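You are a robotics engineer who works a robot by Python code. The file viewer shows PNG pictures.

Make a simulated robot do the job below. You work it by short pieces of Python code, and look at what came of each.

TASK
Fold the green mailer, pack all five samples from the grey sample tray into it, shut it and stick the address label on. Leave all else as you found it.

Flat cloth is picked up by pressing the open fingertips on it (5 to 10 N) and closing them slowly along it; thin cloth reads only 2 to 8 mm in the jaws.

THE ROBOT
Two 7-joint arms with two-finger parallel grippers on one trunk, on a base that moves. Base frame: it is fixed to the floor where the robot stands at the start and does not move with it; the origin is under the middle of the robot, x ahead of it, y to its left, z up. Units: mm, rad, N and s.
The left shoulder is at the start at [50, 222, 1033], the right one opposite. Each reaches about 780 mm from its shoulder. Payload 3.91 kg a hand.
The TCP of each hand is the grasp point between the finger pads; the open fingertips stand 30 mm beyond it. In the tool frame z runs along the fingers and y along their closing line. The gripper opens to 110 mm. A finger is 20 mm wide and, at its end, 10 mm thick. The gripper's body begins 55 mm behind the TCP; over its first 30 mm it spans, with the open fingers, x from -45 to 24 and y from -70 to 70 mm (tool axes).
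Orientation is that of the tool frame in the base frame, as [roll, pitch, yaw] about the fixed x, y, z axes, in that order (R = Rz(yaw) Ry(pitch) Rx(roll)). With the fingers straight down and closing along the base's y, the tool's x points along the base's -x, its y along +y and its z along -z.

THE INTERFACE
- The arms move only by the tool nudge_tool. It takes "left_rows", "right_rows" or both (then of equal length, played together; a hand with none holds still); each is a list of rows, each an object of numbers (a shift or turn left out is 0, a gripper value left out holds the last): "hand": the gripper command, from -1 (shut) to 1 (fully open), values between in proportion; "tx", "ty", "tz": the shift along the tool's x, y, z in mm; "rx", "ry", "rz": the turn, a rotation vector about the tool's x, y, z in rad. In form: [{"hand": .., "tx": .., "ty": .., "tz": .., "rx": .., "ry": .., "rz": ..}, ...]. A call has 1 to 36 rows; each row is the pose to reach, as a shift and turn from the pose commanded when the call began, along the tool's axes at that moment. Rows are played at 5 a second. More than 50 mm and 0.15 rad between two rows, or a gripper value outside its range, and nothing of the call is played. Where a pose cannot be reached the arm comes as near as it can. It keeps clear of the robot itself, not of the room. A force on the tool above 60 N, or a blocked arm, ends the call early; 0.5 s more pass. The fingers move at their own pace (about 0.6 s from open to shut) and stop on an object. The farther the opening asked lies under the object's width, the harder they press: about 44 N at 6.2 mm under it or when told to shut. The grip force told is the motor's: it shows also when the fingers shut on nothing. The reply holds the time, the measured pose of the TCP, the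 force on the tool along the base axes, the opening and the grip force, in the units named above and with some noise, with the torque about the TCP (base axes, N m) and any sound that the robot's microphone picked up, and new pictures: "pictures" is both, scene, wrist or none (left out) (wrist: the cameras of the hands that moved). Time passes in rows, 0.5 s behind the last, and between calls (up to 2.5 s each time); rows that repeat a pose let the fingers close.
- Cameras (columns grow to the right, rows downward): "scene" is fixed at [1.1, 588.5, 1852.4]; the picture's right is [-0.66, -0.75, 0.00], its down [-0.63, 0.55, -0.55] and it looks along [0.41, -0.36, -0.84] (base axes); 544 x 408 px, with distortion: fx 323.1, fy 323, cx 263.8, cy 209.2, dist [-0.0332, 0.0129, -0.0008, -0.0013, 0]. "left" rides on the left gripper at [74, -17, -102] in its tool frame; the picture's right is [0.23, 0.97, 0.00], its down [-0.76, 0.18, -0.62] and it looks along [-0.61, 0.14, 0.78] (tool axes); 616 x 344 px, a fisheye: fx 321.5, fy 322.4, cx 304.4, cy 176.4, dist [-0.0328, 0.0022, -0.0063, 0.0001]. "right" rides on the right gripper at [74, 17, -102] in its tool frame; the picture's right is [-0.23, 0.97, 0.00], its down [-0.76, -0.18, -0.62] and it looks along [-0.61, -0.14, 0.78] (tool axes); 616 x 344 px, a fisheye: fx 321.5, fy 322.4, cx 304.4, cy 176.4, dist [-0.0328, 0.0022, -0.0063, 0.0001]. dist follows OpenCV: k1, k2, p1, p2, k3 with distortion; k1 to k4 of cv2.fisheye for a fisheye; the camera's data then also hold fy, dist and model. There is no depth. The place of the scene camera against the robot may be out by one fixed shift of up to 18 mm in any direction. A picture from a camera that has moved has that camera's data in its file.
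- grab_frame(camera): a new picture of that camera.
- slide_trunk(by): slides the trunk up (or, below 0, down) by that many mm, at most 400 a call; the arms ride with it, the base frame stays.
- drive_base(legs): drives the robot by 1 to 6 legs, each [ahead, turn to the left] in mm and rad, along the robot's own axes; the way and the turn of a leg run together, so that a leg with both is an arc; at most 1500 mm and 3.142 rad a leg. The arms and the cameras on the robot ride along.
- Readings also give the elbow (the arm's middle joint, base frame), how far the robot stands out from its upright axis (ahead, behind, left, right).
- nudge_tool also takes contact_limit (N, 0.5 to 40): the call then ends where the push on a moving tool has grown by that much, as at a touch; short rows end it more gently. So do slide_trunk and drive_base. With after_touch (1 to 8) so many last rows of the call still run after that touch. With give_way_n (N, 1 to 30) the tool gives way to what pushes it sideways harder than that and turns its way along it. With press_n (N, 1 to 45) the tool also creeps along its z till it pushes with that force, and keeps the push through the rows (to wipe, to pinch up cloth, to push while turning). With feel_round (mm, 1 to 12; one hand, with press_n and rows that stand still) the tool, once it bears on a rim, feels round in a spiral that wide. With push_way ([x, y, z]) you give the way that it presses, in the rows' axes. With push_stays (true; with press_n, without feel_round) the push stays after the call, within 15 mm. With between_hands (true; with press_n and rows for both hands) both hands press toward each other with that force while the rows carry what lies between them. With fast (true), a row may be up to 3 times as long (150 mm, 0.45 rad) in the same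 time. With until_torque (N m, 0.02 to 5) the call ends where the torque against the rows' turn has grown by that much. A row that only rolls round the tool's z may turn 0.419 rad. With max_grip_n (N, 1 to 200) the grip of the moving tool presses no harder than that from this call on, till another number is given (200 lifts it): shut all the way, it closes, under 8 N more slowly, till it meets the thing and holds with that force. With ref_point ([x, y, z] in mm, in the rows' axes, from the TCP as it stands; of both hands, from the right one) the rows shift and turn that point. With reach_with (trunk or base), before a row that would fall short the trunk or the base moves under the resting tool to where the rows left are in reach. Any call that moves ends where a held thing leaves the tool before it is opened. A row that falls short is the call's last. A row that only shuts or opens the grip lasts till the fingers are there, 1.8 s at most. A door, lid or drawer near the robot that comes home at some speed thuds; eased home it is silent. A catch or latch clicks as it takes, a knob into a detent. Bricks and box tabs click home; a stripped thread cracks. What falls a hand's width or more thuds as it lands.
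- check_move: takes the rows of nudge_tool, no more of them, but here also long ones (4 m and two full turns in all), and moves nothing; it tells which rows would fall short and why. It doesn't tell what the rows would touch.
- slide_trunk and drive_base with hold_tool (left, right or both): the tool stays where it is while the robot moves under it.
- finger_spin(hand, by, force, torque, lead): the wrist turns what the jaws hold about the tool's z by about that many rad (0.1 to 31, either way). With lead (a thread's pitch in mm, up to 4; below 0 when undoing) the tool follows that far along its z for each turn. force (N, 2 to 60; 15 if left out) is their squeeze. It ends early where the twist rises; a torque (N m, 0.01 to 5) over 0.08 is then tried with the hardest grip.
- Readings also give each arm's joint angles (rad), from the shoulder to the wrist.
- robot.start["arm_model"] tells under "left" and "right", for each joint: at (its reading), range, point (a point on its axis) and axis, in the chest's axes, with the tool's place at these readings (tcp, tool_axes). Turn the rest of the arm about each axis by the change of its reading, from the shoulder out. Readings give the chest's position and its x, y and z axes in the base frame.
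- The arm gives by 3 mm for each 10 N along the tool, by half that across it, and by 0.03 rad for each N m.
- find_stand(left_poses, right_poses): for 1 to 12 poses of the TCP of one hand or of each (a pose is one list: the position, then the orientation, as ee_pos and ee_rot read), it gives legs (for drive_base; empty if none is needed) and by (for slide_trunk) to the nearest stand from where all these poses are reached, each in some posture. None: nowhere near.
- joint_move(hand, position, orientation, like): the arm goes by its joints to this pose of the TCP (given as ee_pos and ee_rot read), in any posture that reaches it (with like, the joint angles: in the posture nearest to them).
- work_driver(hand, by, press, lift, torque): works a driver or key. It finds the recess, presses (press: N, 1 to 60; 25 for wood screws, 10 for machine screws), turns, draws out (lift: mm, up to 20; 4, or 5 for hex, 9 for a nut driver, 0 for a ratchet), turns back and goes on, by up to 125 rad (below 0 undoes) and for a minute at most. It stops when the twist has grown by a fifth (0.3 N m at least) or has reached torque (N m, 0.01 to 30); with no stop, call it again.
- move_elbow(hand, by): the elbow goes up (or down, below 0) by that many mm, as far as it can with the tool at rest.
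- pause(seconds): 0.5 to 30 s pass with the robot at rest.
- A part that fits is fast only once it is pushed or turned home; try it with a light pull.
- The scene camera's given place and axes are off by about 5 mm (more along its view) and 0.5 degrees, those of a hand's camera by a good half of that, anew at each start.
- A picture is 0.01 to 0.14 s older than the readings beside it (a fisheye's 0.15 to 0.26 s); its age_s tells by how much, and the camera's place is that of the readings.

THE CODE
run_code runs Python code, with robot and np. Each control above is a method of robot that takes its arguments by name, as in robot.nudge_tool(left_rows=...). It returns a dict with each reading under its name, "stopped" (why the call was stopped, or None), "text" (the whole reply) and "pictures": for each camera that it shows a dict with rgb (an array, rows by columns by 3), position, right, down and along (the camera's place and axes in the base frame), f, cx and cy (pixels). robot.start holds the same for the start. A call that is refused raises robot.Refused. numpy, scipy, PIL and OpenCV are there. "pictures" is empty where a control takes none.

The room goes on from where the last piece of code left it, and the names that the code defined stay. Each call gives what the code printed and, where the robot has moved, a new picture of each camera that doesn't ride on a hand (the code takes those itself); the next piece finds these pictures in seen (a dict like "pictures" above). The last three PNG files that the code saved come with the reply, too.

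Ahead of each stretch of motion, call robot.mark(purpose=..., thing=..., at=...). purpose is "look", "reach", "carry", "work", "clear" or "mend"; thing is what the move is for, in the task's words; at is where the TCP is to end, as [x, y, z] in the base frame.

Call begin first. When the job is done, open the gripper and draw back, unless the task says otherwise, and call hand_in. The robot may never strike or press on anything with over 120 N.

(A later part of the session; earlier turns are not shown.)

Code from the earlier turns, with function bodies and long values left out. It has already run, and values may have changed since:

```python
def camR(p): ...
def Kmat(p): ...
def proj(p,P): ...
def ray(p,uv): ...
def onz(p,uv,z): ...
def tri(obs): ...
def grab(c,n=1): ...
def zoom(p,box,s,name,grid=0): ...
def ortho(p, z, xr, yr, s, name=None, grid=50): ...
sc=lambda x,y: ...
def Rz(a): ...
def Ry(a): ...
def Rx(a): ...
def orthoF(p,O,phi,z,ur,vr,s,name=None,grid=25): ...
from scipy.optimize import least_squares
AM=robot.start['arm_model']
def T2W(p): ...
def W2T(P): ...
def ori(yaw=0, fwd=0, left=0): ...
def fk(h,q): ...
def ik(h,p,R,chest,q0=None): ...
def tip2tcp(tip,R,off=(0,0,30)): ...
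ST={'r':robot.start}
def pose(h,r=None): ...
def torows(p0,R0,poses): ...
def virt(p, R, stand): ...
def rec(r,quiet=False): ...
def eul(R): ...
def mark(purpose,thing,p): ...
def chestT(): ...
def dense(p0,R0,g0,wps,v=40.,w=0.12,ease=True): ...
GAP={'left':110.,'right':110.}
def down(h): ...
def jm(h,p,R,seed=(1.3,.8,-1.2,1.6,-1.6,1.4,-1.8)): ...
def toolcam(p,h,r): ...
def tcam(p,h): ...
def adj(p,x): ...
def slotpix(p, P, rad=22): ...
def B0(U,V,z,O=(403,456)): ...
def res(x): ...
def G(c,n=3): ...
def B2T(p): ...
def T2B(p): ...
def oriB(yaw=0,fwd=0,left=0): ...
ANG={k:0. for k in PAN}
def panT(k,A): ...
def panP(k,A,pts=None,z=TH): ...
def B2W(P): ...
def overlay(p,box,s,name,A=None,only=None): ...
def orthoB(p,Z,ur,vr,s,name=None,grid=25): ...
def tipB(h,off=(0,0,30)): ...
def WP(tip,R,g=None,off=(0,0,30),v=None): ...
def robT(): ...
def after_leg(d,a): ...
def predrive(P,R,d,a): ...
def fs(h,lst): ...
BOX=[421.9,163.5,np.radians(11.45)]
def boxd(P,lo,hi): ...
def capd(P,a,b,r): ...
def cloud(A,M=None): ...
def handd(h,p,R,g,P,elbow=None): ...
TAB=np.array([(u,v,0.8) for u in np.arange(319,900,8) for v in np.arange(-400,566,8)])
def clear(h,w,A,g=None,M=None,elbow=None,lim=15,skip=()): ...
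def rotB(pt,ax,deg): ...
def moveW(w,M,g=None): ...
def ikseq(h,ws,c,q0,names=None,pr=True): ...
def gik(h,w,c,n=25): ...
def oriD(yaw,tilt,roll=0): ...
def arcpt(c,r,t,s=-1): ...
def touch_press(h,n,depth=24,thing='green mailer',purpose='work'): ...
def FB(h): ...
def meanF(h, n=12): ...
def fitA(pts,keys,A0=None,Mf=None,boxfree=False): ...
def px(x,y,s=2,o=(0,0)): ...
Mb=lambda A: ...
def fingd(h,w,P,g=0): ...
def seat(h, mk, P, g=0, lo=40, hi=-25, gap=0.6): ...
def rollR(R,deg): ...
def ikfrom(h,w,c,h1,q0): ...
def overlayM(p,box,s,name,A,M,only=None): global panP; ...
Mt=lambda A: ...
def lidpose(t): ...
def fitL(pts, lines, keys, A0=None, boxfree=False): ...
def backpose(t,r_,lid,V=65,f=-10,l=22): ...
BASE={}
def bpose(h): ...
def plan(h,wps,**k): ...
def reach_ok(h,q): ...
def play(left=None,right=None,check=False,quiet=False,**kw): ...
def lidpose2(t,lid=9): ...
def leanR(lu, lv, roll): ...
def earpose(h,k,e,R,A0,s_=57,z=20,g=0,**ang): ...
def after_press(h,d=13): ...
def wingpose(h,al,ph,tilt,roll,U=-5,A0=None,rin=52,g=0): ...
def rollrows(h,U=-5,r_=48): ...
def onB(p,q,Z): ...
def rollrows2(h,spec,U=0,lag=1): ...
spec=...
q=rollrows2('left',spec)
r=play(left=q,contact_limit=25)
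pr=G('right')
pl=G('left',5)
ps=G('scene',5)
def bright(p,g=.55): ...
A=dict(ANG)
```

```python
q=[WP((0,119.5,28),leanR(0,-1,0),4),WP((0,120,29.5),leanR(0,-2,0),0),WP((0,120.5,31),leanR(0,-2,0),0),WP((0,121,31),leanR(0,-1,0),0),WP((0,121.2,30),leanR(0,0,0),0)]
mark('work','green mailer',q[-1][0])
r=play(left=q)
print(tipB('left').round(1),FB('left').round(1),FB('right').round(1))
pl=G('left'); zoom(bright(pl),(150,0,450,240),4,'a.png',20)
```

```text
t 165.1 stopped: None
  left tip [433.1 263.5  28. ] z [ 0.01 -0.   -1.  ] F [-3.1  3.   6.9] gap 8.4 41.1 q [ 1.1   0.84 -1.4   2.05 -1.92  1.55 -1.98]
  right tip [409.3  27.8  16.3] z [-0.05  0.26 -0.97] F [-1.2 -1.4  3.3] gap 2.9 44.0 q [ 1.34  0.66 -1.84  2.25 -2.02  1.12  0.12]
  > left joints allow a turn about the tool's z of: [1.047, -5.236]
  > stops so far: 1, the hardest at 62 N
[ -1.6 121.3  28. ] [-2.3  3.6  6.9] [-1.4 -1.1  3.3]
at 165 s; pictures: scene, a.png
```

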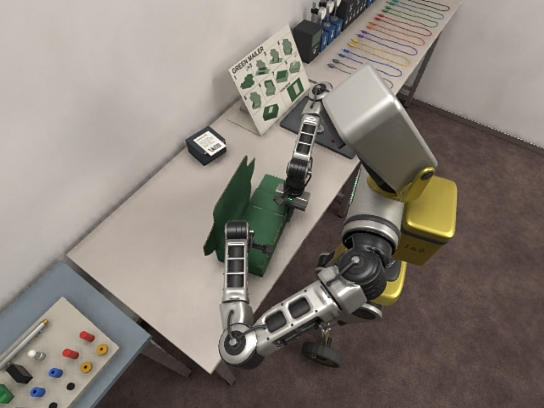

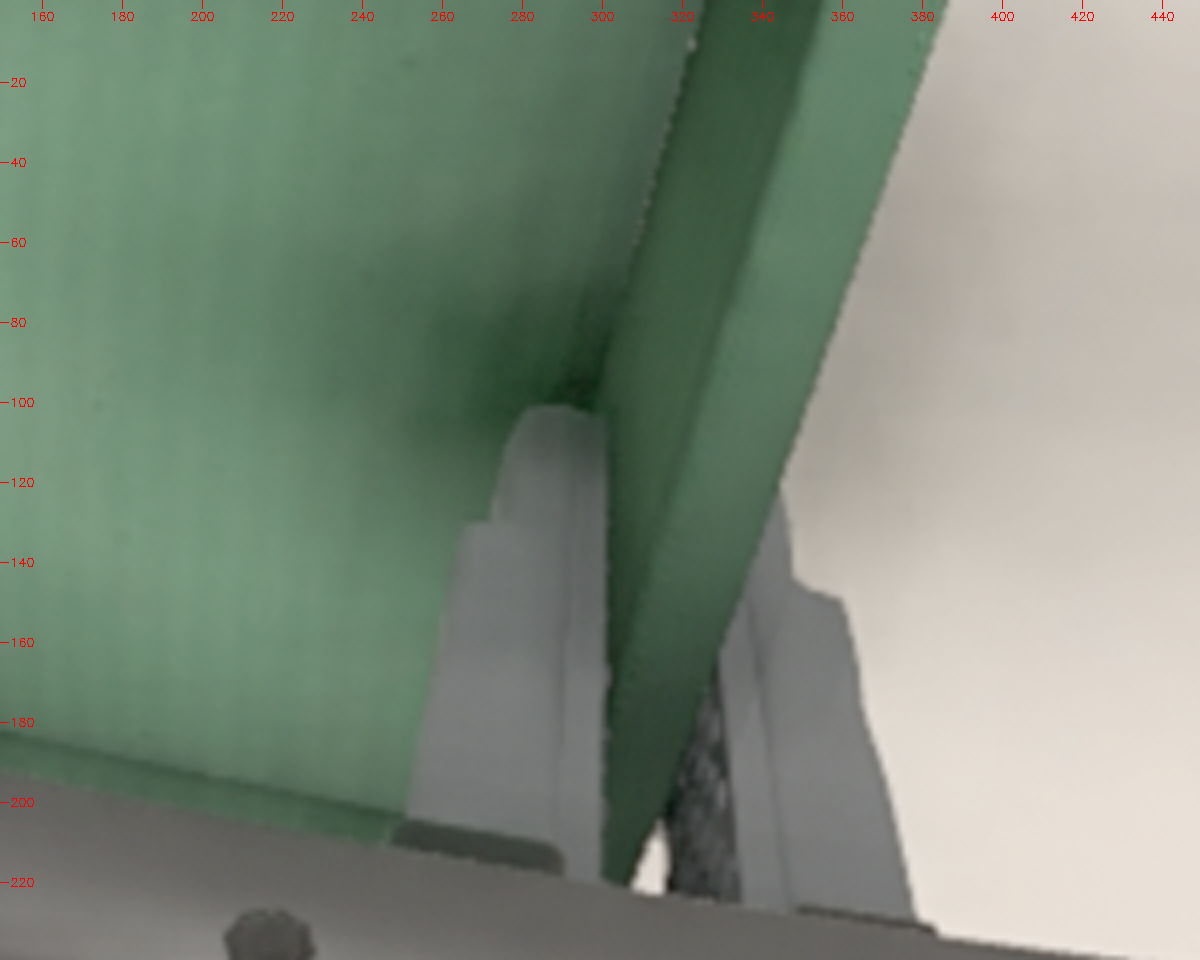

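```python
c=tipB('left'); p0,R0=bpose('left')
q=[(p0,R0,0)]*2+[(p0-[0,0,d],R0,0) for d in (1.5,3,5,7,9,11,13,15,16)]
mark('work','green mailer',q[-1][0])
r=play(left=q,max_grip_n=20,contact_limit=38)
print(tipB('left').round(1),FB('left').round(1),FB('right').round(1))
pl=G('left'); zoom(bright(pl),(150,0,450,240),4,'a.png',20)
```

```text
t 167.6 stopped: None
  left tip [432.9 263.3  24.3] z [ 0.02  0.   -1.  ] F [-3.6  5.9 33.2] gap 9.4 21.3 q [ 1.1   0.84 -1.4   2.05 -1.95  1.54 -1.98]
  right tip [409.3  27.7  16.3] z [-0.04  0.26 -0.97] F [ 2.  -2.1  3.1] gap 2.9 43.9 q [ 1.34  0.66 -1.84  2.25 -2.02  1.12  0.12]
  > left joints allow a turn about the tool's z of: [1.047, -5.236]
  > heard: click, click
  > stops so far: 1, the hardest at 62 N
[ -1.8 121.2  24.3] [-2.2  6.6 33.2] [ 1.4 -2.5  3.1]
at 168 s; pictures: scene, a.png
```

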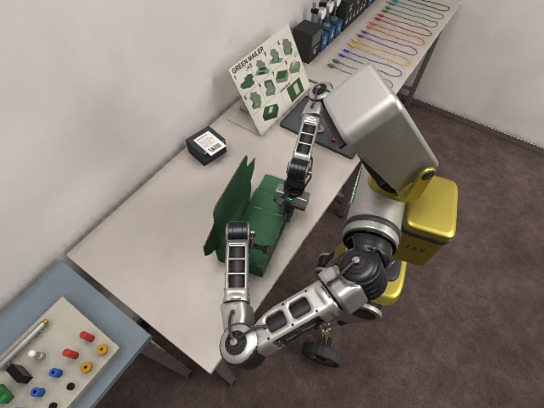

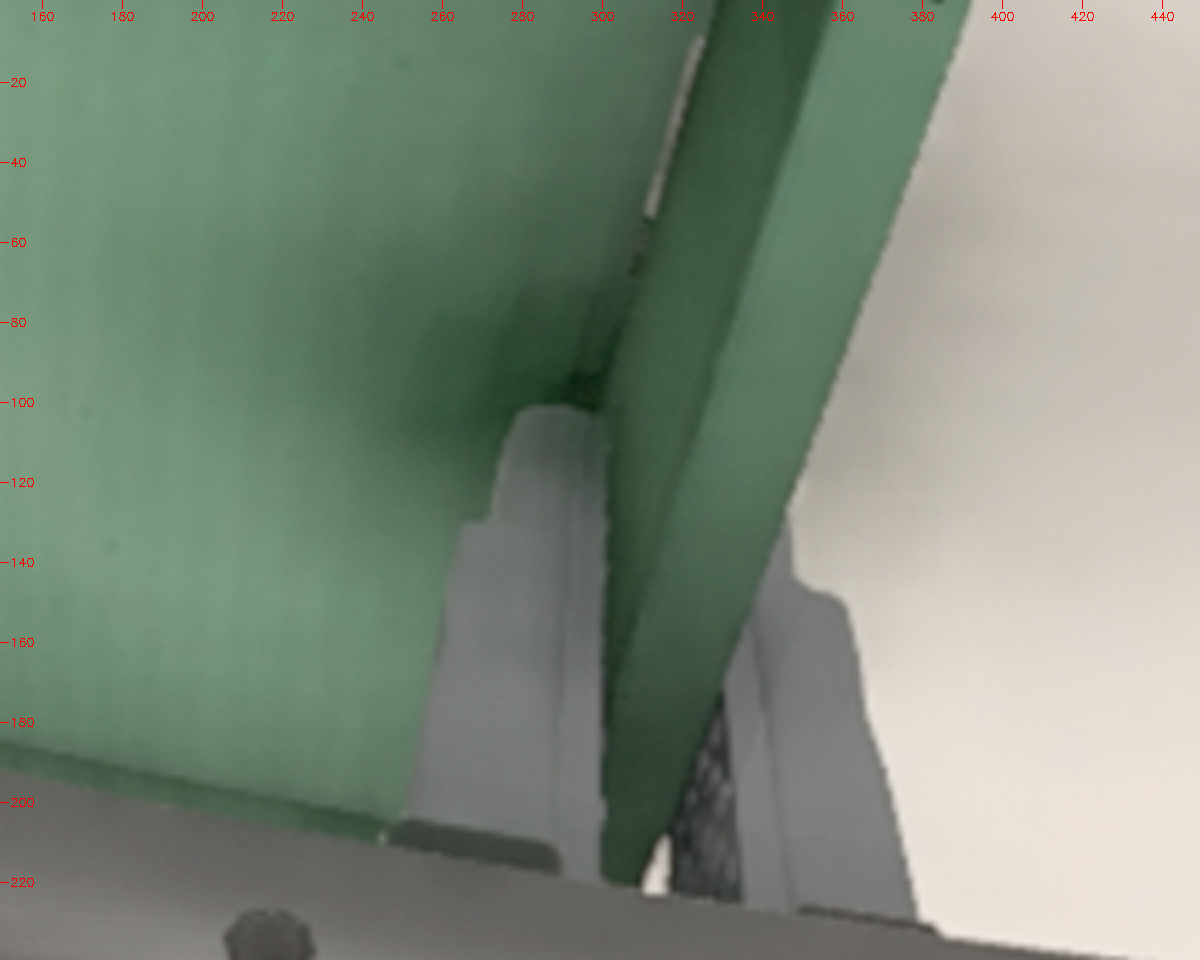

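```python
import linecache
ks=[k for k in linecache.cache if not k.endswith('.py')]
ANG.update(outL=90,spL=90,inL=90,efL=90,ebL=90,front=90,back=85)
pl=G('left',4); pr=G('right',4); ps=G('scene',5)
overlay(bright(pr,.7),(0,0,616,344),2,'a.png',ANG,['base','back','ebR','outR','front','lid','dustR'])
overlay(bright(pl,.7),(0,0,616,344),2,'b.png',ANG,['base','back','ebR','outR','spL','lid'])
overlay(bright(ps,.8),(180,140,330,300),6,'c.png',ANG)
```

```text
at 168 s; pictures: a.png, b.png, c.png
```

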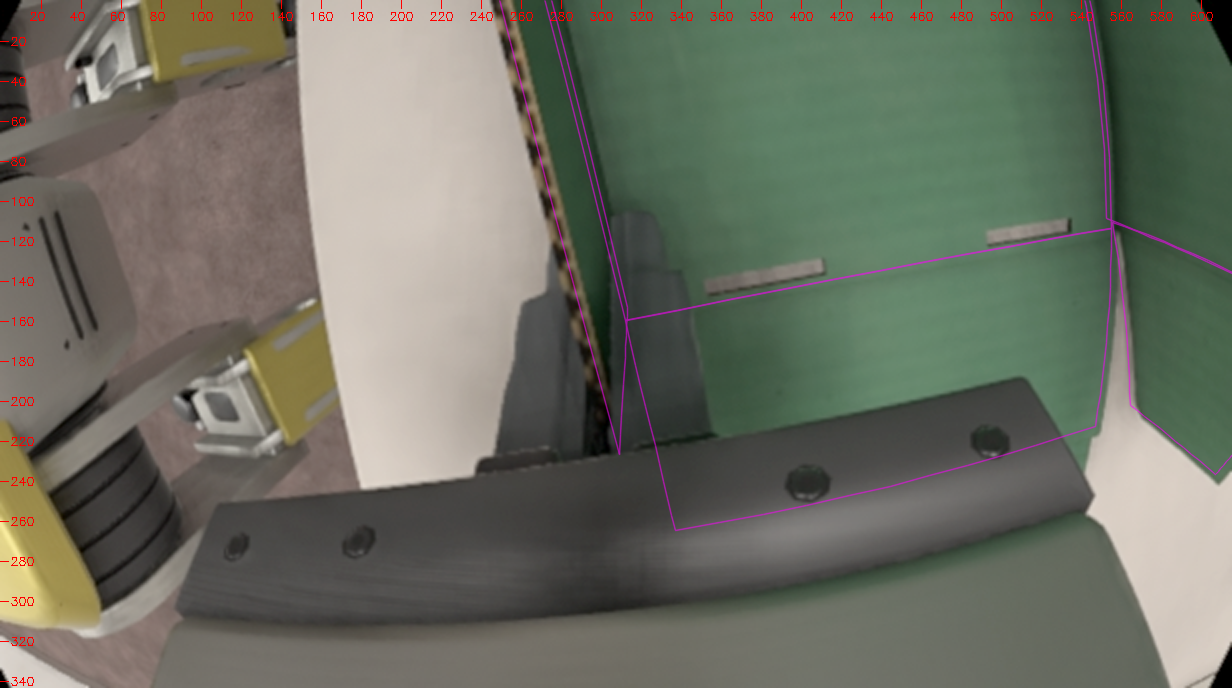

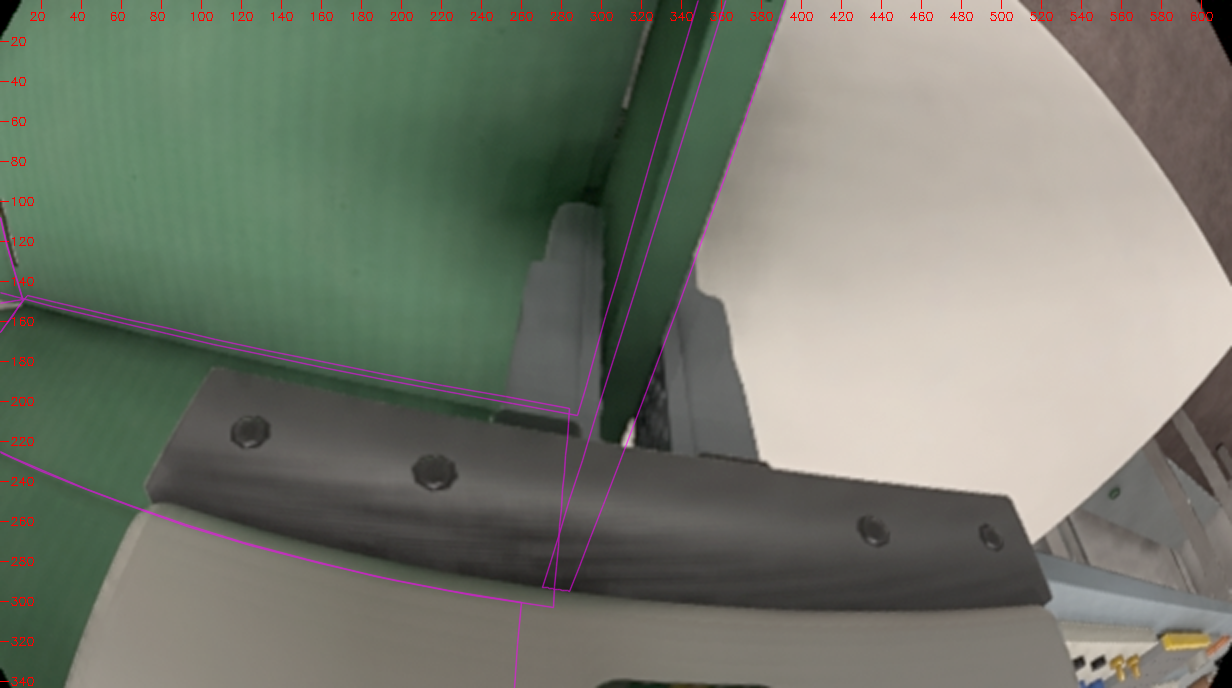

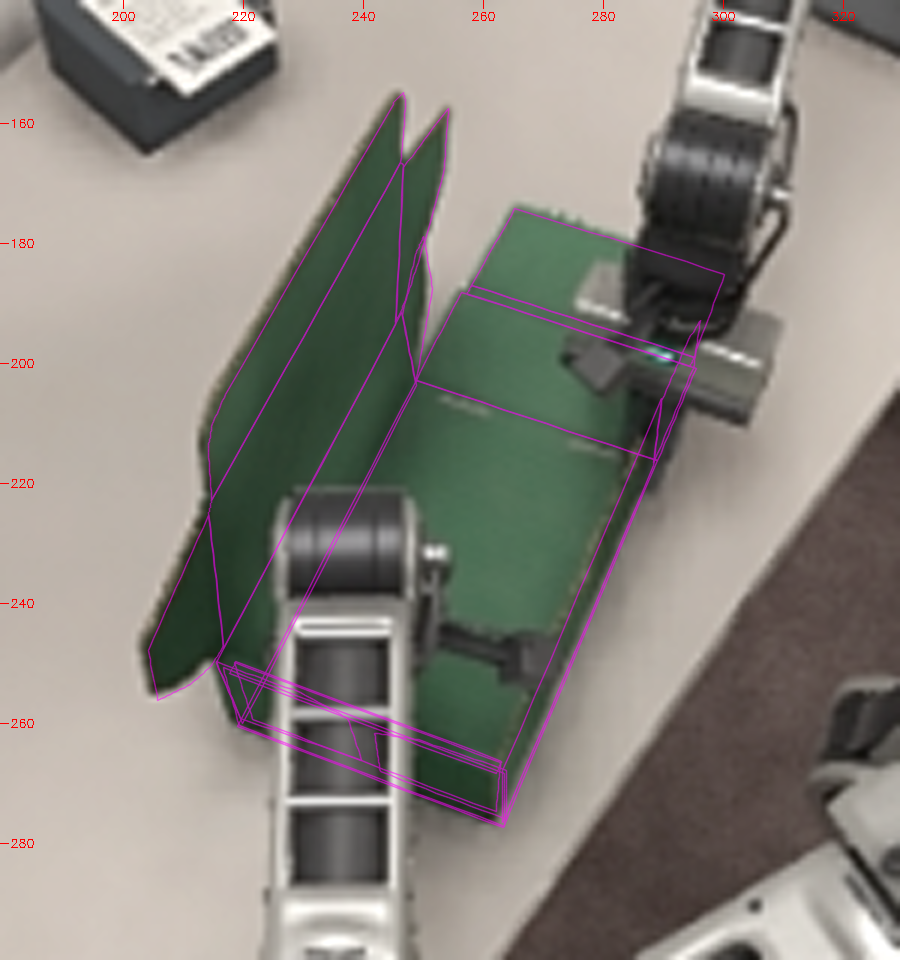

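```python
A,B1=fitL([(pr,'base',(-41,-118),px(765,277)),(pr,'base',(41,-118),px(1029,232)),(pr,'ebR',(82,-196),px(1137,412)),(pr,'ebR',(133,-196),px(1218,483)),(pl,'base',(-41,118),px(634,60))],[(pl,'base',(79,-100),(79,100),px(200,339)),(pl,'base',(79,-100),(79,100),px(440,404))],['back','ebR'],None,True)
BOX[:]=B1; ANG.update(A); print(tipB('left'),tipB('right'))
specF=[(-8,0,-22),(12,0,-22),(35,0,-20),(60,0,-18),(85,-1,-16),(110,-3,-14),(132,-5,-12),(150,-6,-11),(163,-6,-11)]
EF=[earpose('right','efR',e,leanR(f,-l,-90),ANG,z=24,front=b) for (e,f,l),b in zip(specF,(90,90,90,89,88,86,85,85,85))]
A2=dict(ANG,efR=87,front=86)
specB=[(-24,0,-48,87),(-5,2,-49,88),(20,7,-49,90),(45,15,-47,90),(70,24,-39,89),(95,30,-26,87),(120,34,-13,84),(140,36,-5,83),(153,36,-2,83),(162,36,0,83)]
EB=[earpose('right','ebR',e,leanR(f,-l,-90),A2,z=20,back=b) for e,f,l,b in specB]
q0=np.array(ST['r']['right_joint angles']); h1=robT()[1]
for nm,E in (('efR',EF),('ebR',EB)):
  for w,A in E:
    q0,er,el=ikfrom('right',w,chestT(),h1,q0)
    print(nm,A[nm],T2B(w[0]+w[1]@[0,0,30]).round(),round(er,1),q0.round(2),clear('right',w,A,elbow=el,lim=10,skip=[(nm,'f')]))
```

```text
{'back': 88.7, 'ebR': -16.8} box [464.4 142.4  13. ] res [ 1.   0.7 -1.6 -0.6  0.  -1.1 -1.1 -0.4 -1.   2.6 -1.6  5.9]
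[ -3.537 124.84   24.304] [-79.469 -99.451  16.342]
efR -8 [-105. -176.   24.] 0.0 [ 1.34  1.09 -1.9   2.42 -1.99  0.93 -0.18] 
efR 12 [ -82. -181.   24.] 0.0 [ 1.36  1.09 -1.88  2.34 -1.89  0.92 -0.27] 
efR 35 [ -57. -176.   24.] 0.0 [ 1.39  1.01 -1.86  2.26 -1.84  0.96 -0.28] 
efR 60 [ -36. -161.   24.] 0.0 [ 1.41  0.9  -1.84  2.18 -1.81  1.   -0.26] 
efR 85 [ -24. -135.   24.] 0.0 [ 1.42  0.77 -1.82  2.1  -1.78  1.05 -0.21] 
efR 110 [ -23. -113.   24.] 0.0 [ 1.42  0.66 -1.81  2.04 -1.74  1.1  -0.16] 
efR 132 [-30. -94.  24.] 0.0 [ 1.43  0.57 -1.81  1.99 -1.7   1.14 -0.12] 
efR 150 [-43. -78.  24.] 0.0 [ 1.42  0.51 -1.81  1.99 -1.7   1.16 -0.05] 
efR 163 [-54. -71.  24.] 0.0 [ 1.42  0.49 -1.81  2.02 -1.72  1.16 -0.  ] 
ebR -24 [ 128. -163.   20.] 0.0 [ 0.98  0.76 -1.25  1.35 -1.13  1.02 -1.32] 
ebR -5 [ 104. -177.   20.] 0.0 [ 0.92  0.86 -1.24  1.48 -1.13  0.96 -1.34] 
ebR 20 [  70. -179.   20.] 0.0 [ 0.85  0.99 -1.25  1.69 -1.18  0.82 -1.34] f-/outR:9
ebR 45 [  46. -170.   20.] 0.0 [ 0.82  1.07 -1.29  1.88 -1.38  0.63 -1.24] f-/outR:9
ebR 70 [  29. -151.   20.] 0.0 [ 0.69  1.05 -1.2   2.1  -2.04  0.64 -0.75] f-/outR:8 f-/table:10
ebR 95 [  23. -125.   20.] 0.0 [ 0.62  0.87 -1.17  2.23 -2.58  1.02 -0.37] f-/outR:9 f-/efR:3
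ebR 120 [  26. -103.   20.] 0.0 [ 0.77  0.65 -1.36  2.22 -2.81  1.39 -0.15] body/front:-9 f+/efR:7 f-/efR:-4 body/efR:-14
ebR 140 [ 38. -84.  20.] 0.0 [ 0.95  0.48 -1.54  2.12 -2.81  1.56  0.01] body/front:-2 body/efR:-15
ebR 153 [ 46. -76.  20.] 0.0 [ 0.96  0.41 -1.54  2.05 -2.8   1.62  0.01] body/front:5 body/efR:-3
ebR 162 [ 56. -70.  20.] 0.0 [ 0.97  0.36 -1.54  1.99 -2.78  1.64  0.  ] body/efR:7
at 168 s; pictures: none, as the robot has not moved
```

```python
BOX[:]=[461.9,145.7,np.radians(13.0)]; nb=B2T([2.3,-.8,0]); BOX[0],BOX[1]=nb[0],nb[1]
ANG.update(back=87,ebR=-16,lid=8)
def mind(h,w,A,skip=(),elbow=None,M=None):
    C=cloud(A,M); C['table']=TAB; best=(99,'')
    for k,P in C.items():
        for part,d in handd(h,w[0],w[1],w[2],P,elbow).items():
            if (k,part[0]) in skip or k in skip: continue
            if part[0]=='f' and k in('base','table','outR','spR','inR','outL') and 'floor' in skip: continue
            if d<best[0]: best=(d,part+'/'+k)
    return best
A2=dict(ANG,efR=87,front=86); q0=np.array([1.2,.8,-1.5,1.8,-1.5,1,-1.2])
for e,b,fs,ls in ((-24,87,(0,8),(42,48)),(20,90,(0,8),(42,48)),(45,90,(5,12),(38,46)),(70,89,(10,18),(26,36)),(95,87,(12,20),(12,24)),(120,84,(14,22),(4,12)),(162,83,(18,24),(0,5))):
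    out=[]
    for ro in (-90,-60,-30,0):
        for f in fs:
            for l in ls:
                w,A=earpose('right','ebR',e,leanR(f,l,ro),A2,z=20,back=b)
                d,n=mind('right',w,A,skip=[('ebR','f'),'floor'])
                if d>6:
                    q,er,el=ikfrom('right',w,chestT(),h1,q0); out.append(f'({f},{l},{ro}):{d:.0f}/{q[6]:.1f}'+('!' if er>1 else ''))
    print(e,' '.join(out))
print(np.array(AM['right']['range']).round(2))
```

```text
-24 (0,42,-90):39/-1.2 (0,48,-90):41/-1.3 (8,42,-90):32/-1.2 (8,48,-90):31/-1.4 (0,48,-60):19/-1.8 (8,48,-60):11/-1.9 (0,42,-30):10/-2.2 (0,48,-30):15/-2.3 (8,42,-30):16/-2.3 (8,48,-30):15/-2.4 (0,42,0):22/-2.7 (0,48,0):24/-2.9 (8,42,0):11/-2.8 (8,48,0):17/-2.9
20 (0,42,-90):10/-1.1 (0,48,-90):26/-1.3 (8,42,-90):11/-1.1 (8,48,-90):27/-1.3 (0,42,-60):11/-1.6 (0,48,-60):22/-1.8 (8,42,-60):28/-1.7 (8,48,-60):17/-1.8 (0,42,-30):17/-2.2 (0,48,-30):15/-2.3 (8,42,-30):9/-2.2 (8,48,-30):15/-2.4 (0,42,0):13/-2.7 (0,48,0):23/-2.8 (8,42,0):12/-2.7 (8,48,0):21/-2.9
45 (5,46,-90):11/-1.2 (12,38,-90):10/-0.9 (12,46,-90):16/-1.2 (5,38,-60):16/-1.4 (5,46,-60):22/-1.7 (12,38,-60):8/-1.4 (12,46,-60):17/-1.7 (5,46,-30):16/-2.2 (12,38,-30):9/-1.9 (12,46,-30):20/-2.2 (5,46,0):10/-2.7 (12,46,0):8/-2.8
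70 (10,36,-90):13/-0.7 (18,36,-90):16/-0.6 (18,26,-60):7/-0.9 (18,36,-60):14/-1.1 (10,26,0):16/-2.0 (10,36,0):17/-2.3 (18,26,0):29/-1.9 (18,36,0):30/-2.1
95 (20,12,-30):9/-1.1 (20,24,-30):14/-1.2 (12,12,0):11/-1.7 (12,24,0):12/-1.8 (20,24,0):7/-1.7
120 (14,4,-90):10/-0.1 (14,12,-90):8/-0.1 (14,4,-30):7/-1.0 (14,12,-30):7/-1.1 (22,4,-30):10/-0.9 (14,4,0):14/-1.5 (14,12,0):14/-1.6 (22,4,0):7/-1.4 (22,12,0):7/-1.5
162 (18,0,0):16/-1.5 (18,5,0):15/-1.5 (24,0,0):18/-1.4 (24,5,0):17/-1.4
[[-1.15  2.97]
 [-0.4   2.57]
 [-2.57  2.57]
 [ 0.03  2.51]
 [-2.86  2.86]
 [-2.01  2.01]
 [-3.    3.  ]]
at 168 s; pictures: none, as the robot has not moved
```

```python
specF=[(0,0,23,-78),(18,0,22,-70),(38,0,20,-61),(60,0,17,-52),(85,-1,13,-43),(110,-3,9,-35),(132,-5,6,-29),(150,-6,4,-24),(163,-6,3,-22)]
EF=[earpose('right','efR',e,leanR(f,l,ro),ANG,z=24,front=b) for (e,f,l,ro),b in zip(specF,(90,90,90,89,88,86,85,84,84))]
print([clear('right',w,A,lim=9,skip=[('efR','f')]) for w,A in EF])
p0,R0=bpose('right')
qr=[(p0,R0,14)]+dense(p0,R0,14,[WP((-79,-125,20),leanR(0,17,-90),24),WP((-80,-190,24),leanR(0,22,-90),24),WP((-88,-216,24),leanR(0,24,-88),12,v=20),WP((-103,-203,24),leanR(0,24,-83),0,v=20)]+[w+(20,) for w,A in EF],v=36,w=.13); qr+=[qr[-1]]
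print([clear('right',w,ANG,lim=6) for w in qr[:10]])
qr+=dense(qr[-1][0],qr[-1][1],0,[EF[i][0][:1]+(EF[-1][0][1],0,24) for i in (6,)]+[WP((-20,-113,26),leanR(0,9,-22),0,v=24),WP((-16,-145,28),leanR(0,16,-22),0,v=26),WP((0,-185,30),leanR(0,27,-22),0)],v=36,w=.13)
p0,R0=bpose('left'); ql=[(p0+[0,0,d],R0,0) for d in (2,4,5.5)]
print(len(qr))
if len(qr)<=36 and reach_ok('right',qr):
    mark('work','right front ear of the green mailer',qr[-1][0])
    play(left=ql,right=qr,max_grip_n=200); print(tipB('left'),FB('left'),tipB('right'))
    ANG.update(efR=87,front=86)
    pr=G('right',3); overlay(bright(pr,.7),(0,0,616,344),2,'a.png',ANG,['base','back','ebR','outR','efR','front'])
    ps=G('scene',5); overlay(bright(ps,.8),(180,140,330,300),6,'c.png',ANG)
```

```text
['', '', '', '', '', '', '', '', '']
['f+/front:4 f+/efR:4', '', '', '', 'f+/efR:4', '', '', 'f+/efR:0', 'f+/efR:-2 f-/efR:-3', 'f-/efR:-0']
26
t 174.3 stopped: None
  left tip [433.2 262.8  23.9] z [ 0.02 -0.   -1.  ] F [-0.9  3.9 22.2] gap 8.8 43.7 q [ 1.09  0.84 -1.4   2.05 -1.95  1.54 -1.97]
  right tip [507.7 -34.2  30.4] z [-0.09  0.44 -0.89] F [ 0.3  1.1 -0.2] gap 0.0 33.9 q [ 1.45  1.02 -1.88  2.05 -1.55  0.83 -1.8 ]
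  > left joints allow a turn about the tool's z of: [1.047, -5.236]
  > right joints allow a turn about the tool's z of: [4.712, -1.222]
  > stops so far: 1, the hardest at 62 N
[ -3.943 121.345  23.905] [ 0.005  4.025 22.2  ] [   1.833 -184.762   30.42 ]
at 174 s; pictures: scene, a.png, c.png
```

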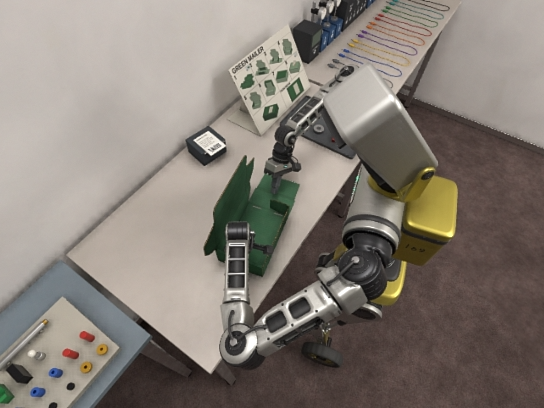

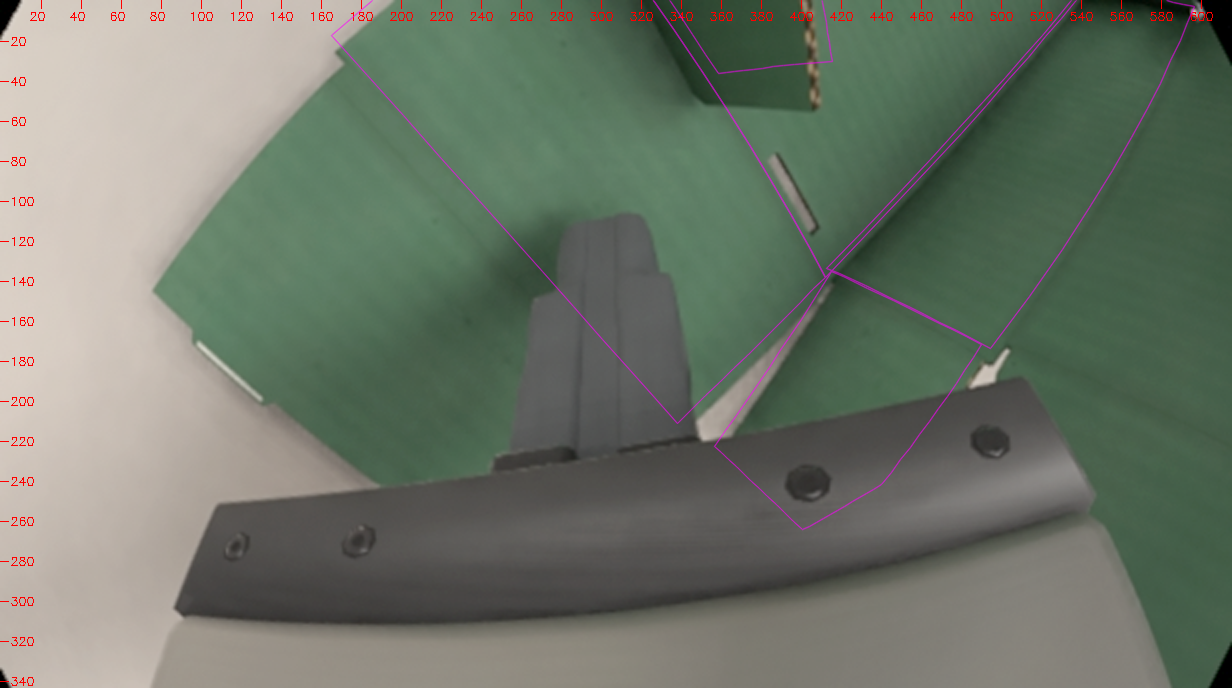

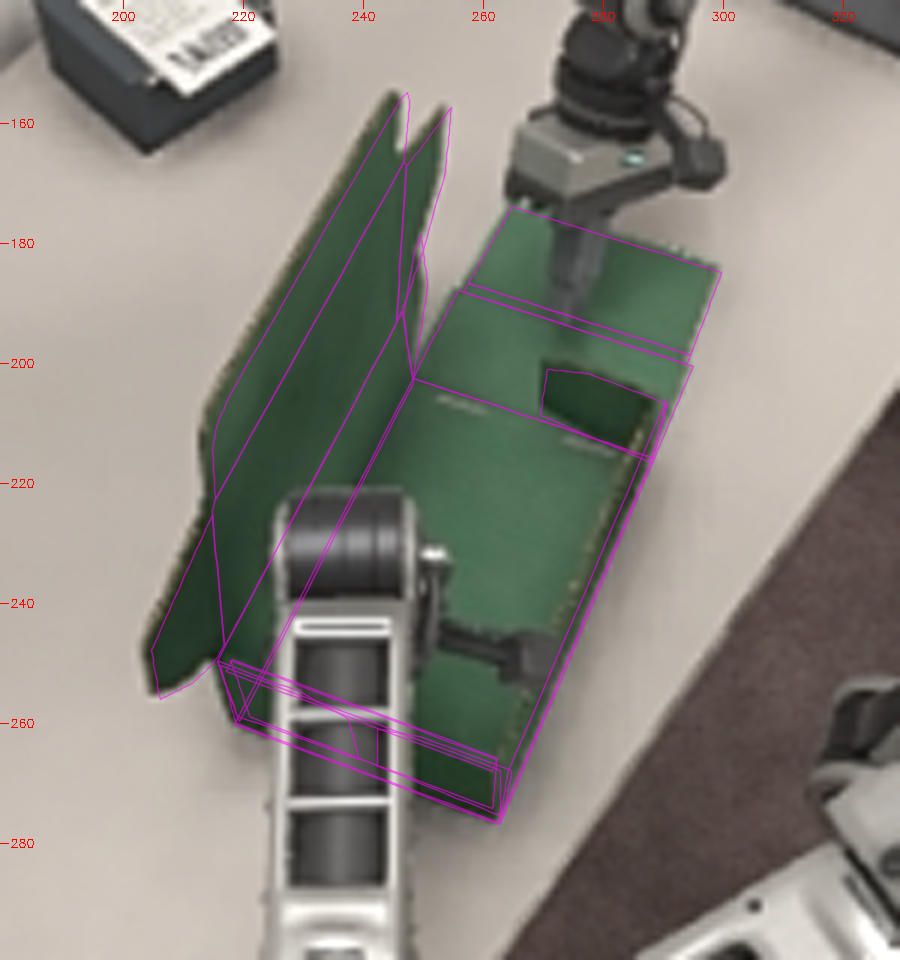

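```python
def fitB(pts,keys,A0=None,grip=None,w=1.):
    # box pose and angles from pixels; grip=(hand,axis,value) ties the box to a gripping hand
    A0=dict(A0 or ANG); B0_=list(BOX)
    def f(x):
        A=dict(A0); A.update(zip(keys,x[:len(keys)])); out=[]
        BOX[:]=[B0_[0]+x[-3],B0_[1]+x[-2],B0_[2]+x[-1]/100]
        for p,k,uv,q in pts: out+=list(proj(p,B2W(panP(k,A,[uv],2.2)))[0]-q)
        if grip: out+=list(w*(tipB(grip[0])[:2]-grip[1]))
        return np.r_[out,0.01*(x[:len(keys)]-[A0[k] for k in keys]),.01*x[-3:]]
    s=least_squares(f,[A0[k]+.01 for k in keys]+[0.01]*3); f(s.x); B1=list(BOX); BOX[:]=B0_
    print({k:float(round(v,1)) for k,v in zip(keys,s.x)},'box',np.round([B1[0],B1[1],np.degrees(B1[2])],1),'res',s.fun[:2*len(pts)+(2 if grip else 0)].round(1))
    A=dict(A0); A.update(zip(keys,s.x)); return A,B1
A,B1=fitB([(pr,'base',(41,-118),px(795,193)),(pr,'inR',(-72.5,-274.5),px(153,291)),(pr,'efR',(-82,-196),px(706,104)),(pr,'efR',(-133,-196),px(817,108)),(pr,'outR',(-79,-198),px(335,53)),(pr,'back',(152,-122),px(985,362)),
  (ps,'tuck',(367,-104),px(397,93,6,(180,140))),(ps,'dustR',(277,-177),px(445,107,6,(180,140))),(ps,'dustL',(277,177),px(143,652,6,(180,140)))],['efR','front','back','lid'],None,('left',(-3.9,121.3)))
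BOX[:]=B1; ANG.update(A)
specB=[(-20,0,46,-22,87),(0,0,47,-22,88),(22,2,46,-21,90),(45,8,43,-18,90),(70,13,33,-10,89),(95,14,18,-2,87),(120,15,8,0,84),(140,17,3,0,83),(153,18,1,0,83),(163,19,0,0,83)]
EB=[earpose('right','ebR',e,leanR(f,l,ro),ANG,z=20,back=b) for e,f,l,ro,b in specB]
print([(T2B(w[0]+w[1]@[0,0,30]).round().tolist(),clear('right',w,A,lim=9,skip=[('ebR','f'),('outR','f')])) for w,A in EB])
app=[WP((50,-218,28),leanR(0,42,-22),0),WP((100,-220,23),leanR(0,46,-22),0),WP((127,-200,21),leanR(0,46,-22),0,v=22)]
qr=plan('right',app+[w+(21,) for w,A in EB],v=32,w=.13); qr+=[qr[-1]]
print([clear('right',w,ANG,lim=8,skip=[('outR','f'),('inR','f'),('spR','f')]) for w in qr[:9]])
qr+=dense(qr[-1][0],qr[-1][1],0,[EB[6][0]+(24,),EB[5][0]+(24,),WP((14,-158,26),leanR(9,24,-10),0,v=28),WP((0,-215,34),leanR(4,32,-20),0),WP((-8,-275,36),leanR(0,37,-28),0),WP((-12,-305,24),leanR(0,38,-30),0,v=24)],v=38,w=.13)
print(len(qr),reach_ok('right',qr[:36]))
```

```text
{'efR': 83.5, 'front': 89.1, 'back': 87.4, 'lid': 7.8} box [468.5 144.6  13.4] res [-0.5  0.3  1.2  0.6 -2.  -2.1 -0.6 -1.6  0.8  1.5  2.5 -0.5  0.5 -1.  -0.3 -0.7  0.7 -1.2 -3.1  1.9]
[([121.0, -168.0, 20.0], ''), ([93.0, -179.0, 20.0], ''), ([66.0, -178.0, 20.0], ''), ([47.0, -170.0, 20.0], ''), ([30.0, -152.0, 20.0], ''), ([23.0, -126.0, 20.0], 'f+/efR:8'), ([26.0, -103.0, 20.0], ''), ([37.0, -85.0, 20.0], ''), ([45.0, -77.0, 20.0], ''), ([55.0, -71.0, 20.0], '')]
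['', '', '', '', '', '', '', 'f+/ebR:1 f-/ebR:-2', 'f+/ebR:-4 f-/ebR:-1']
33 True
at 174 s; pictures: scene
```

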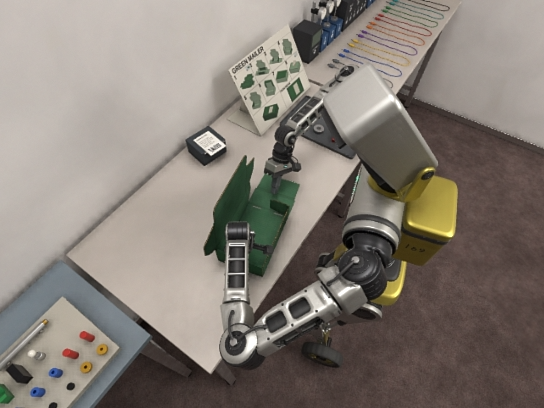

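```python
mark('work','right back ear of the green mailer',qr[-1][0])
play(right=qr); print(tipB('left'),FB('left'),tipB('right'))
ANG.update(ebR=85)
pr=G('right',3); overlay(bright(pr,.7),(0,0,616,344),2,'a.png',ANG,['base','back','ebR','outR','inR','efR','front'])
ps=G('scene',5); overlay(bright(ps,.8),(180,140,330,300),6,'c.png',ANG)
```

```text
t 181.4 stopped: None
  left tip [433.2 262.6  23.9] z [ 0.02 -0.   -1.  ] F [-1.5  2.2 21.6] gap 8.8 43.7 q [ 1.09  0.84 -1.4   2.05 -1.95  1.53 -1.98]
  right tip [ 528.7 -154.6   25.8] z [-0.14  0.6  -0.79] F [ 0.2 -0.8  1. ] gap 0.0 34.0 q [ 1.35  1.36 -1.85  1.85 -1.02  0.87 -2.49]
  > right joints allow a turn about the tool's z of: [5.585, -0.524]
  > stops so far: 1, the hardest at 62 N
[ -6.955 122.953  23.905] [-0.962  2.513 21.6  ] [ -10.89  -304.939   25.81 ]
at 181 s; pictures: scene, a.png, c.png
```

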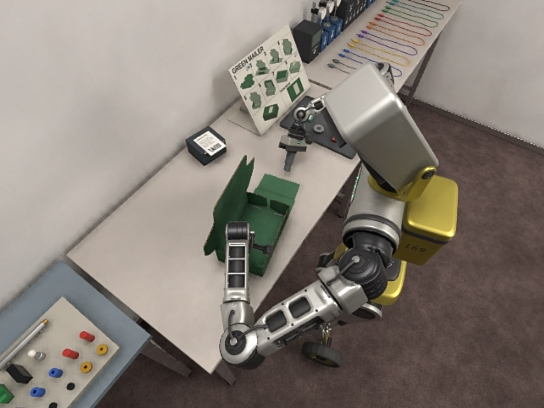

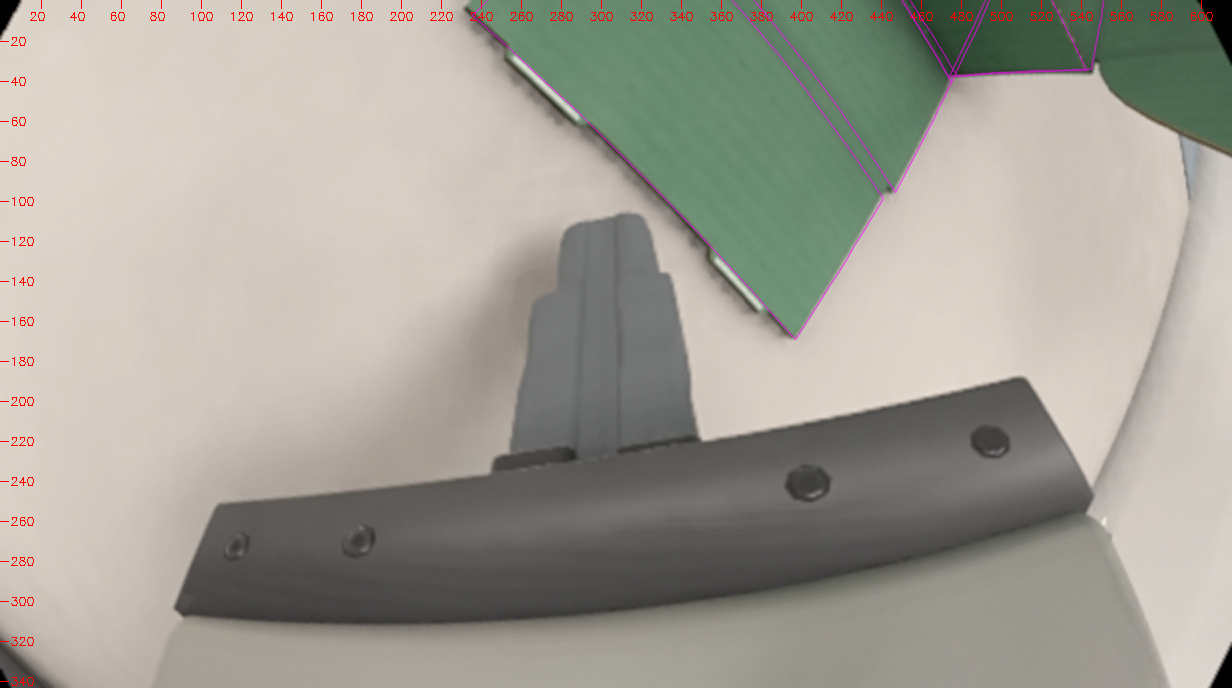

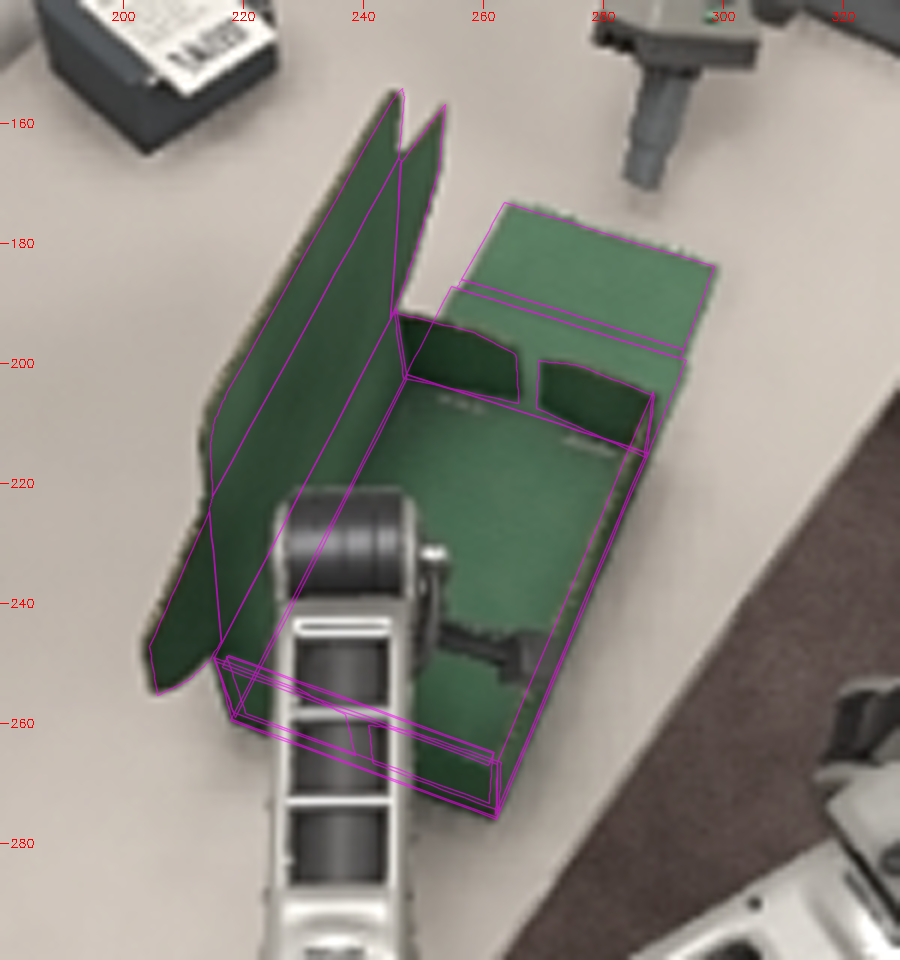

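```python
pr=G('right',5); ps=G('scene',6)
overlay(bright(pr,.7),(456,0,616,110),7,'a.png',ANG,['back','ebR','lid','dustR'])
zoom(bright(ps,.8),(228,148,272,208),16,'b.png',5)
overlay(bright(ps,.8),(228,148,272,208),16,'c.png',ANG)
print(panP('dustR',ANG).round(1))
```

```text
[[  80.6 -113.    77.2]
 [  80.4 -127.    80.2]
 [  78.5 -148.   100.1]
 [  74.7 -177.   141.9]
 [  69.5 -177.   198.7]
 [  67.6 -113.   219.6]]
at 181 s; pictures: a.png, b.png, c.png
```

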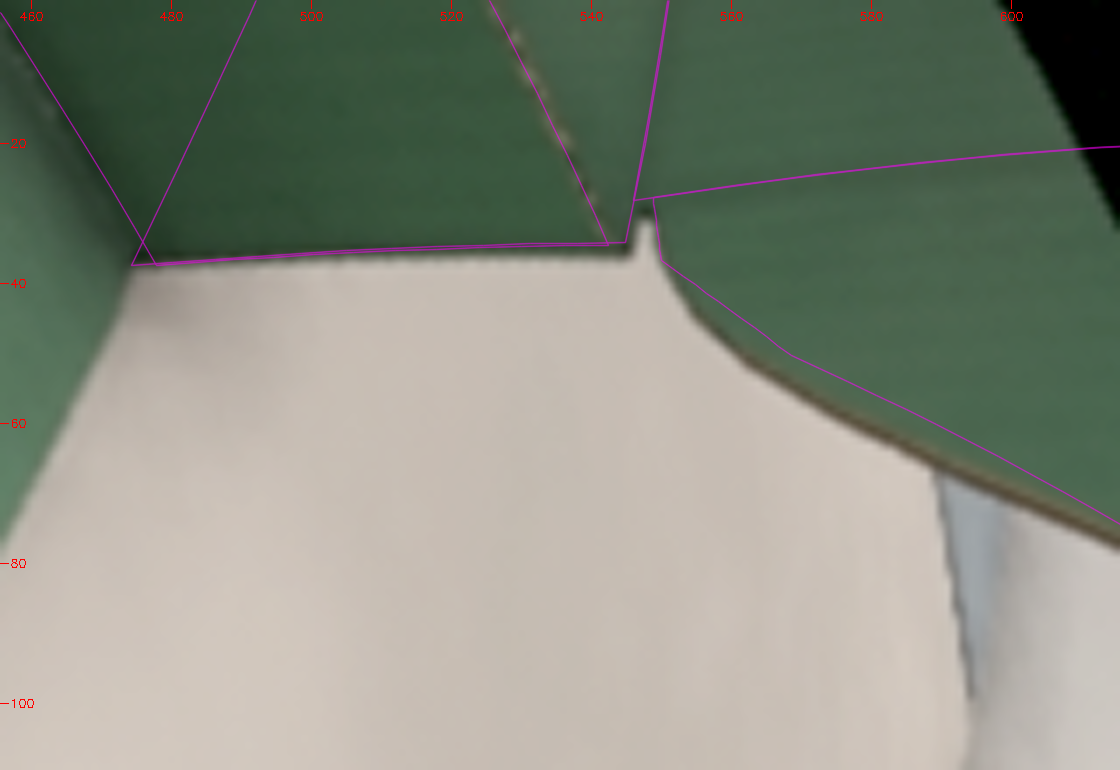

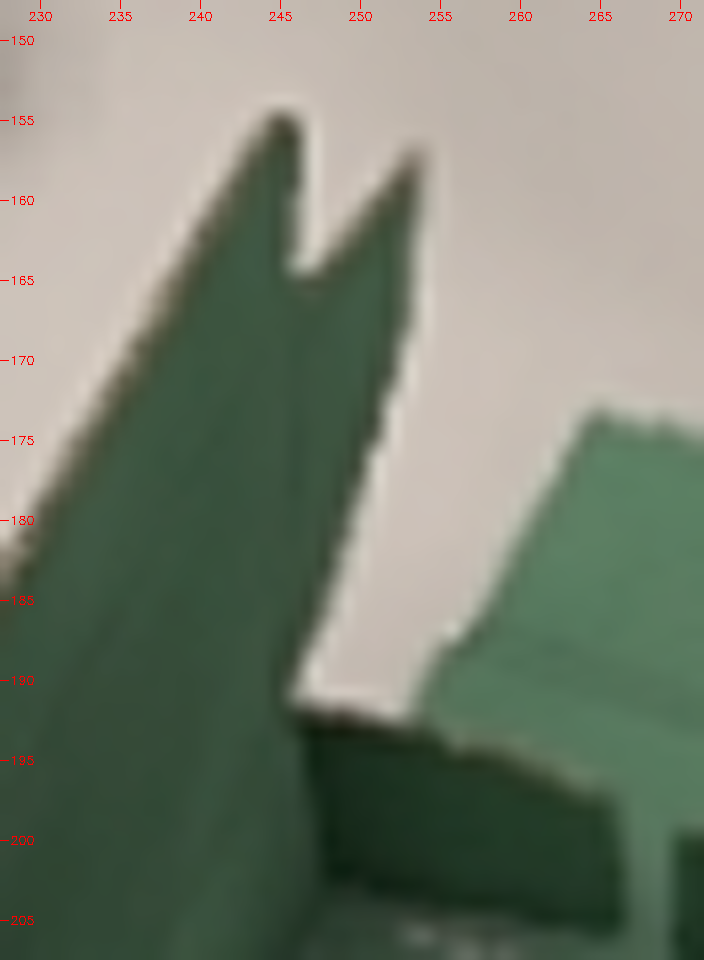

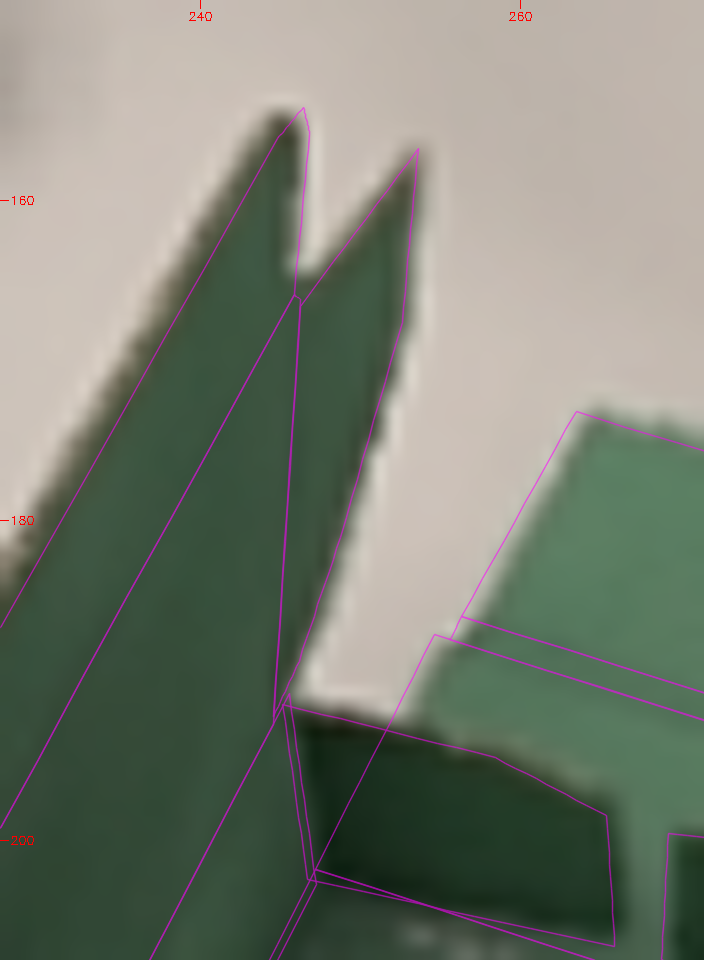

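```python
pL,RL=pose('left'); wL0=(pL,RL,0)
Rw=leanR(0,38,-30)
ql=[moveW(wL0,rotB((0,126.3,1),(1,0,0),-a)) for a in (0,2,4.5,6.5,7.5,7.5,7.5)]
ql[0]=(ql[0][0]-[0,0,3],ql[0][1],0)
pR,RR=pose('right')
qr=[(pR,RR,0)]*2+[WP((-10,-303,21),Rw,0),WP((-8,-298,16),Rw,0),WP((-6,-292,13.5),Rw,0),WP((-5,-289,13),Rw,0),WP((-5,-289,13),Rw,0)]
print(clear('right',qr[-1],ANG,M=rotB((0,126.3,1),(1,0,0),-6),lim=15))
if reach_ok('left',ql) and reach_ok('right',qr):
    mark('reach','right side wall of the green mailer',qr[-1][0])
    play(left=ql,right=qr); print(tipB('left'),tipB('right'))
    pr=G('right',3); overlayM(bright(pr,.7),(0,0,616,344),2,'a.png',ANG,rotB((0,126.3,1),(1,0,0),-6),['base','back','ebR','outR','inR','efR','front'])
```

```text
f+/table:10 f-/table:5
t 183.4 stopped: None
  left tip [432.7 265.1  23.7] z [ 0.05 -0.14 -0.99] F [2.8 2.9 9.3] gap 8.8 43.7 q [ 1.04  0.94 -1.35  2.07 -1.88  1.39 -2.07]
  right tip [ 530.1 -136.9   13.6] z [-0.14  0.6  -0.78] F [-0.6  0.1 -0.3] gap 0.0 34.3 q [ 1.32  1.3  -1.86  1.83 -1.02  0.82 -2.47]
  > left joints allow a turn about the tool's z of: [0.873, -5.411]
  > right joints allow a turn about the tool's z of: [5.585, -0.524]
  > stops so far: 1, the hardest at 62 N
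[ -6.85  125.551  23.712] [  -5.444 -288.107   13.599]
at 183 s; pictures: scene, a.png
```

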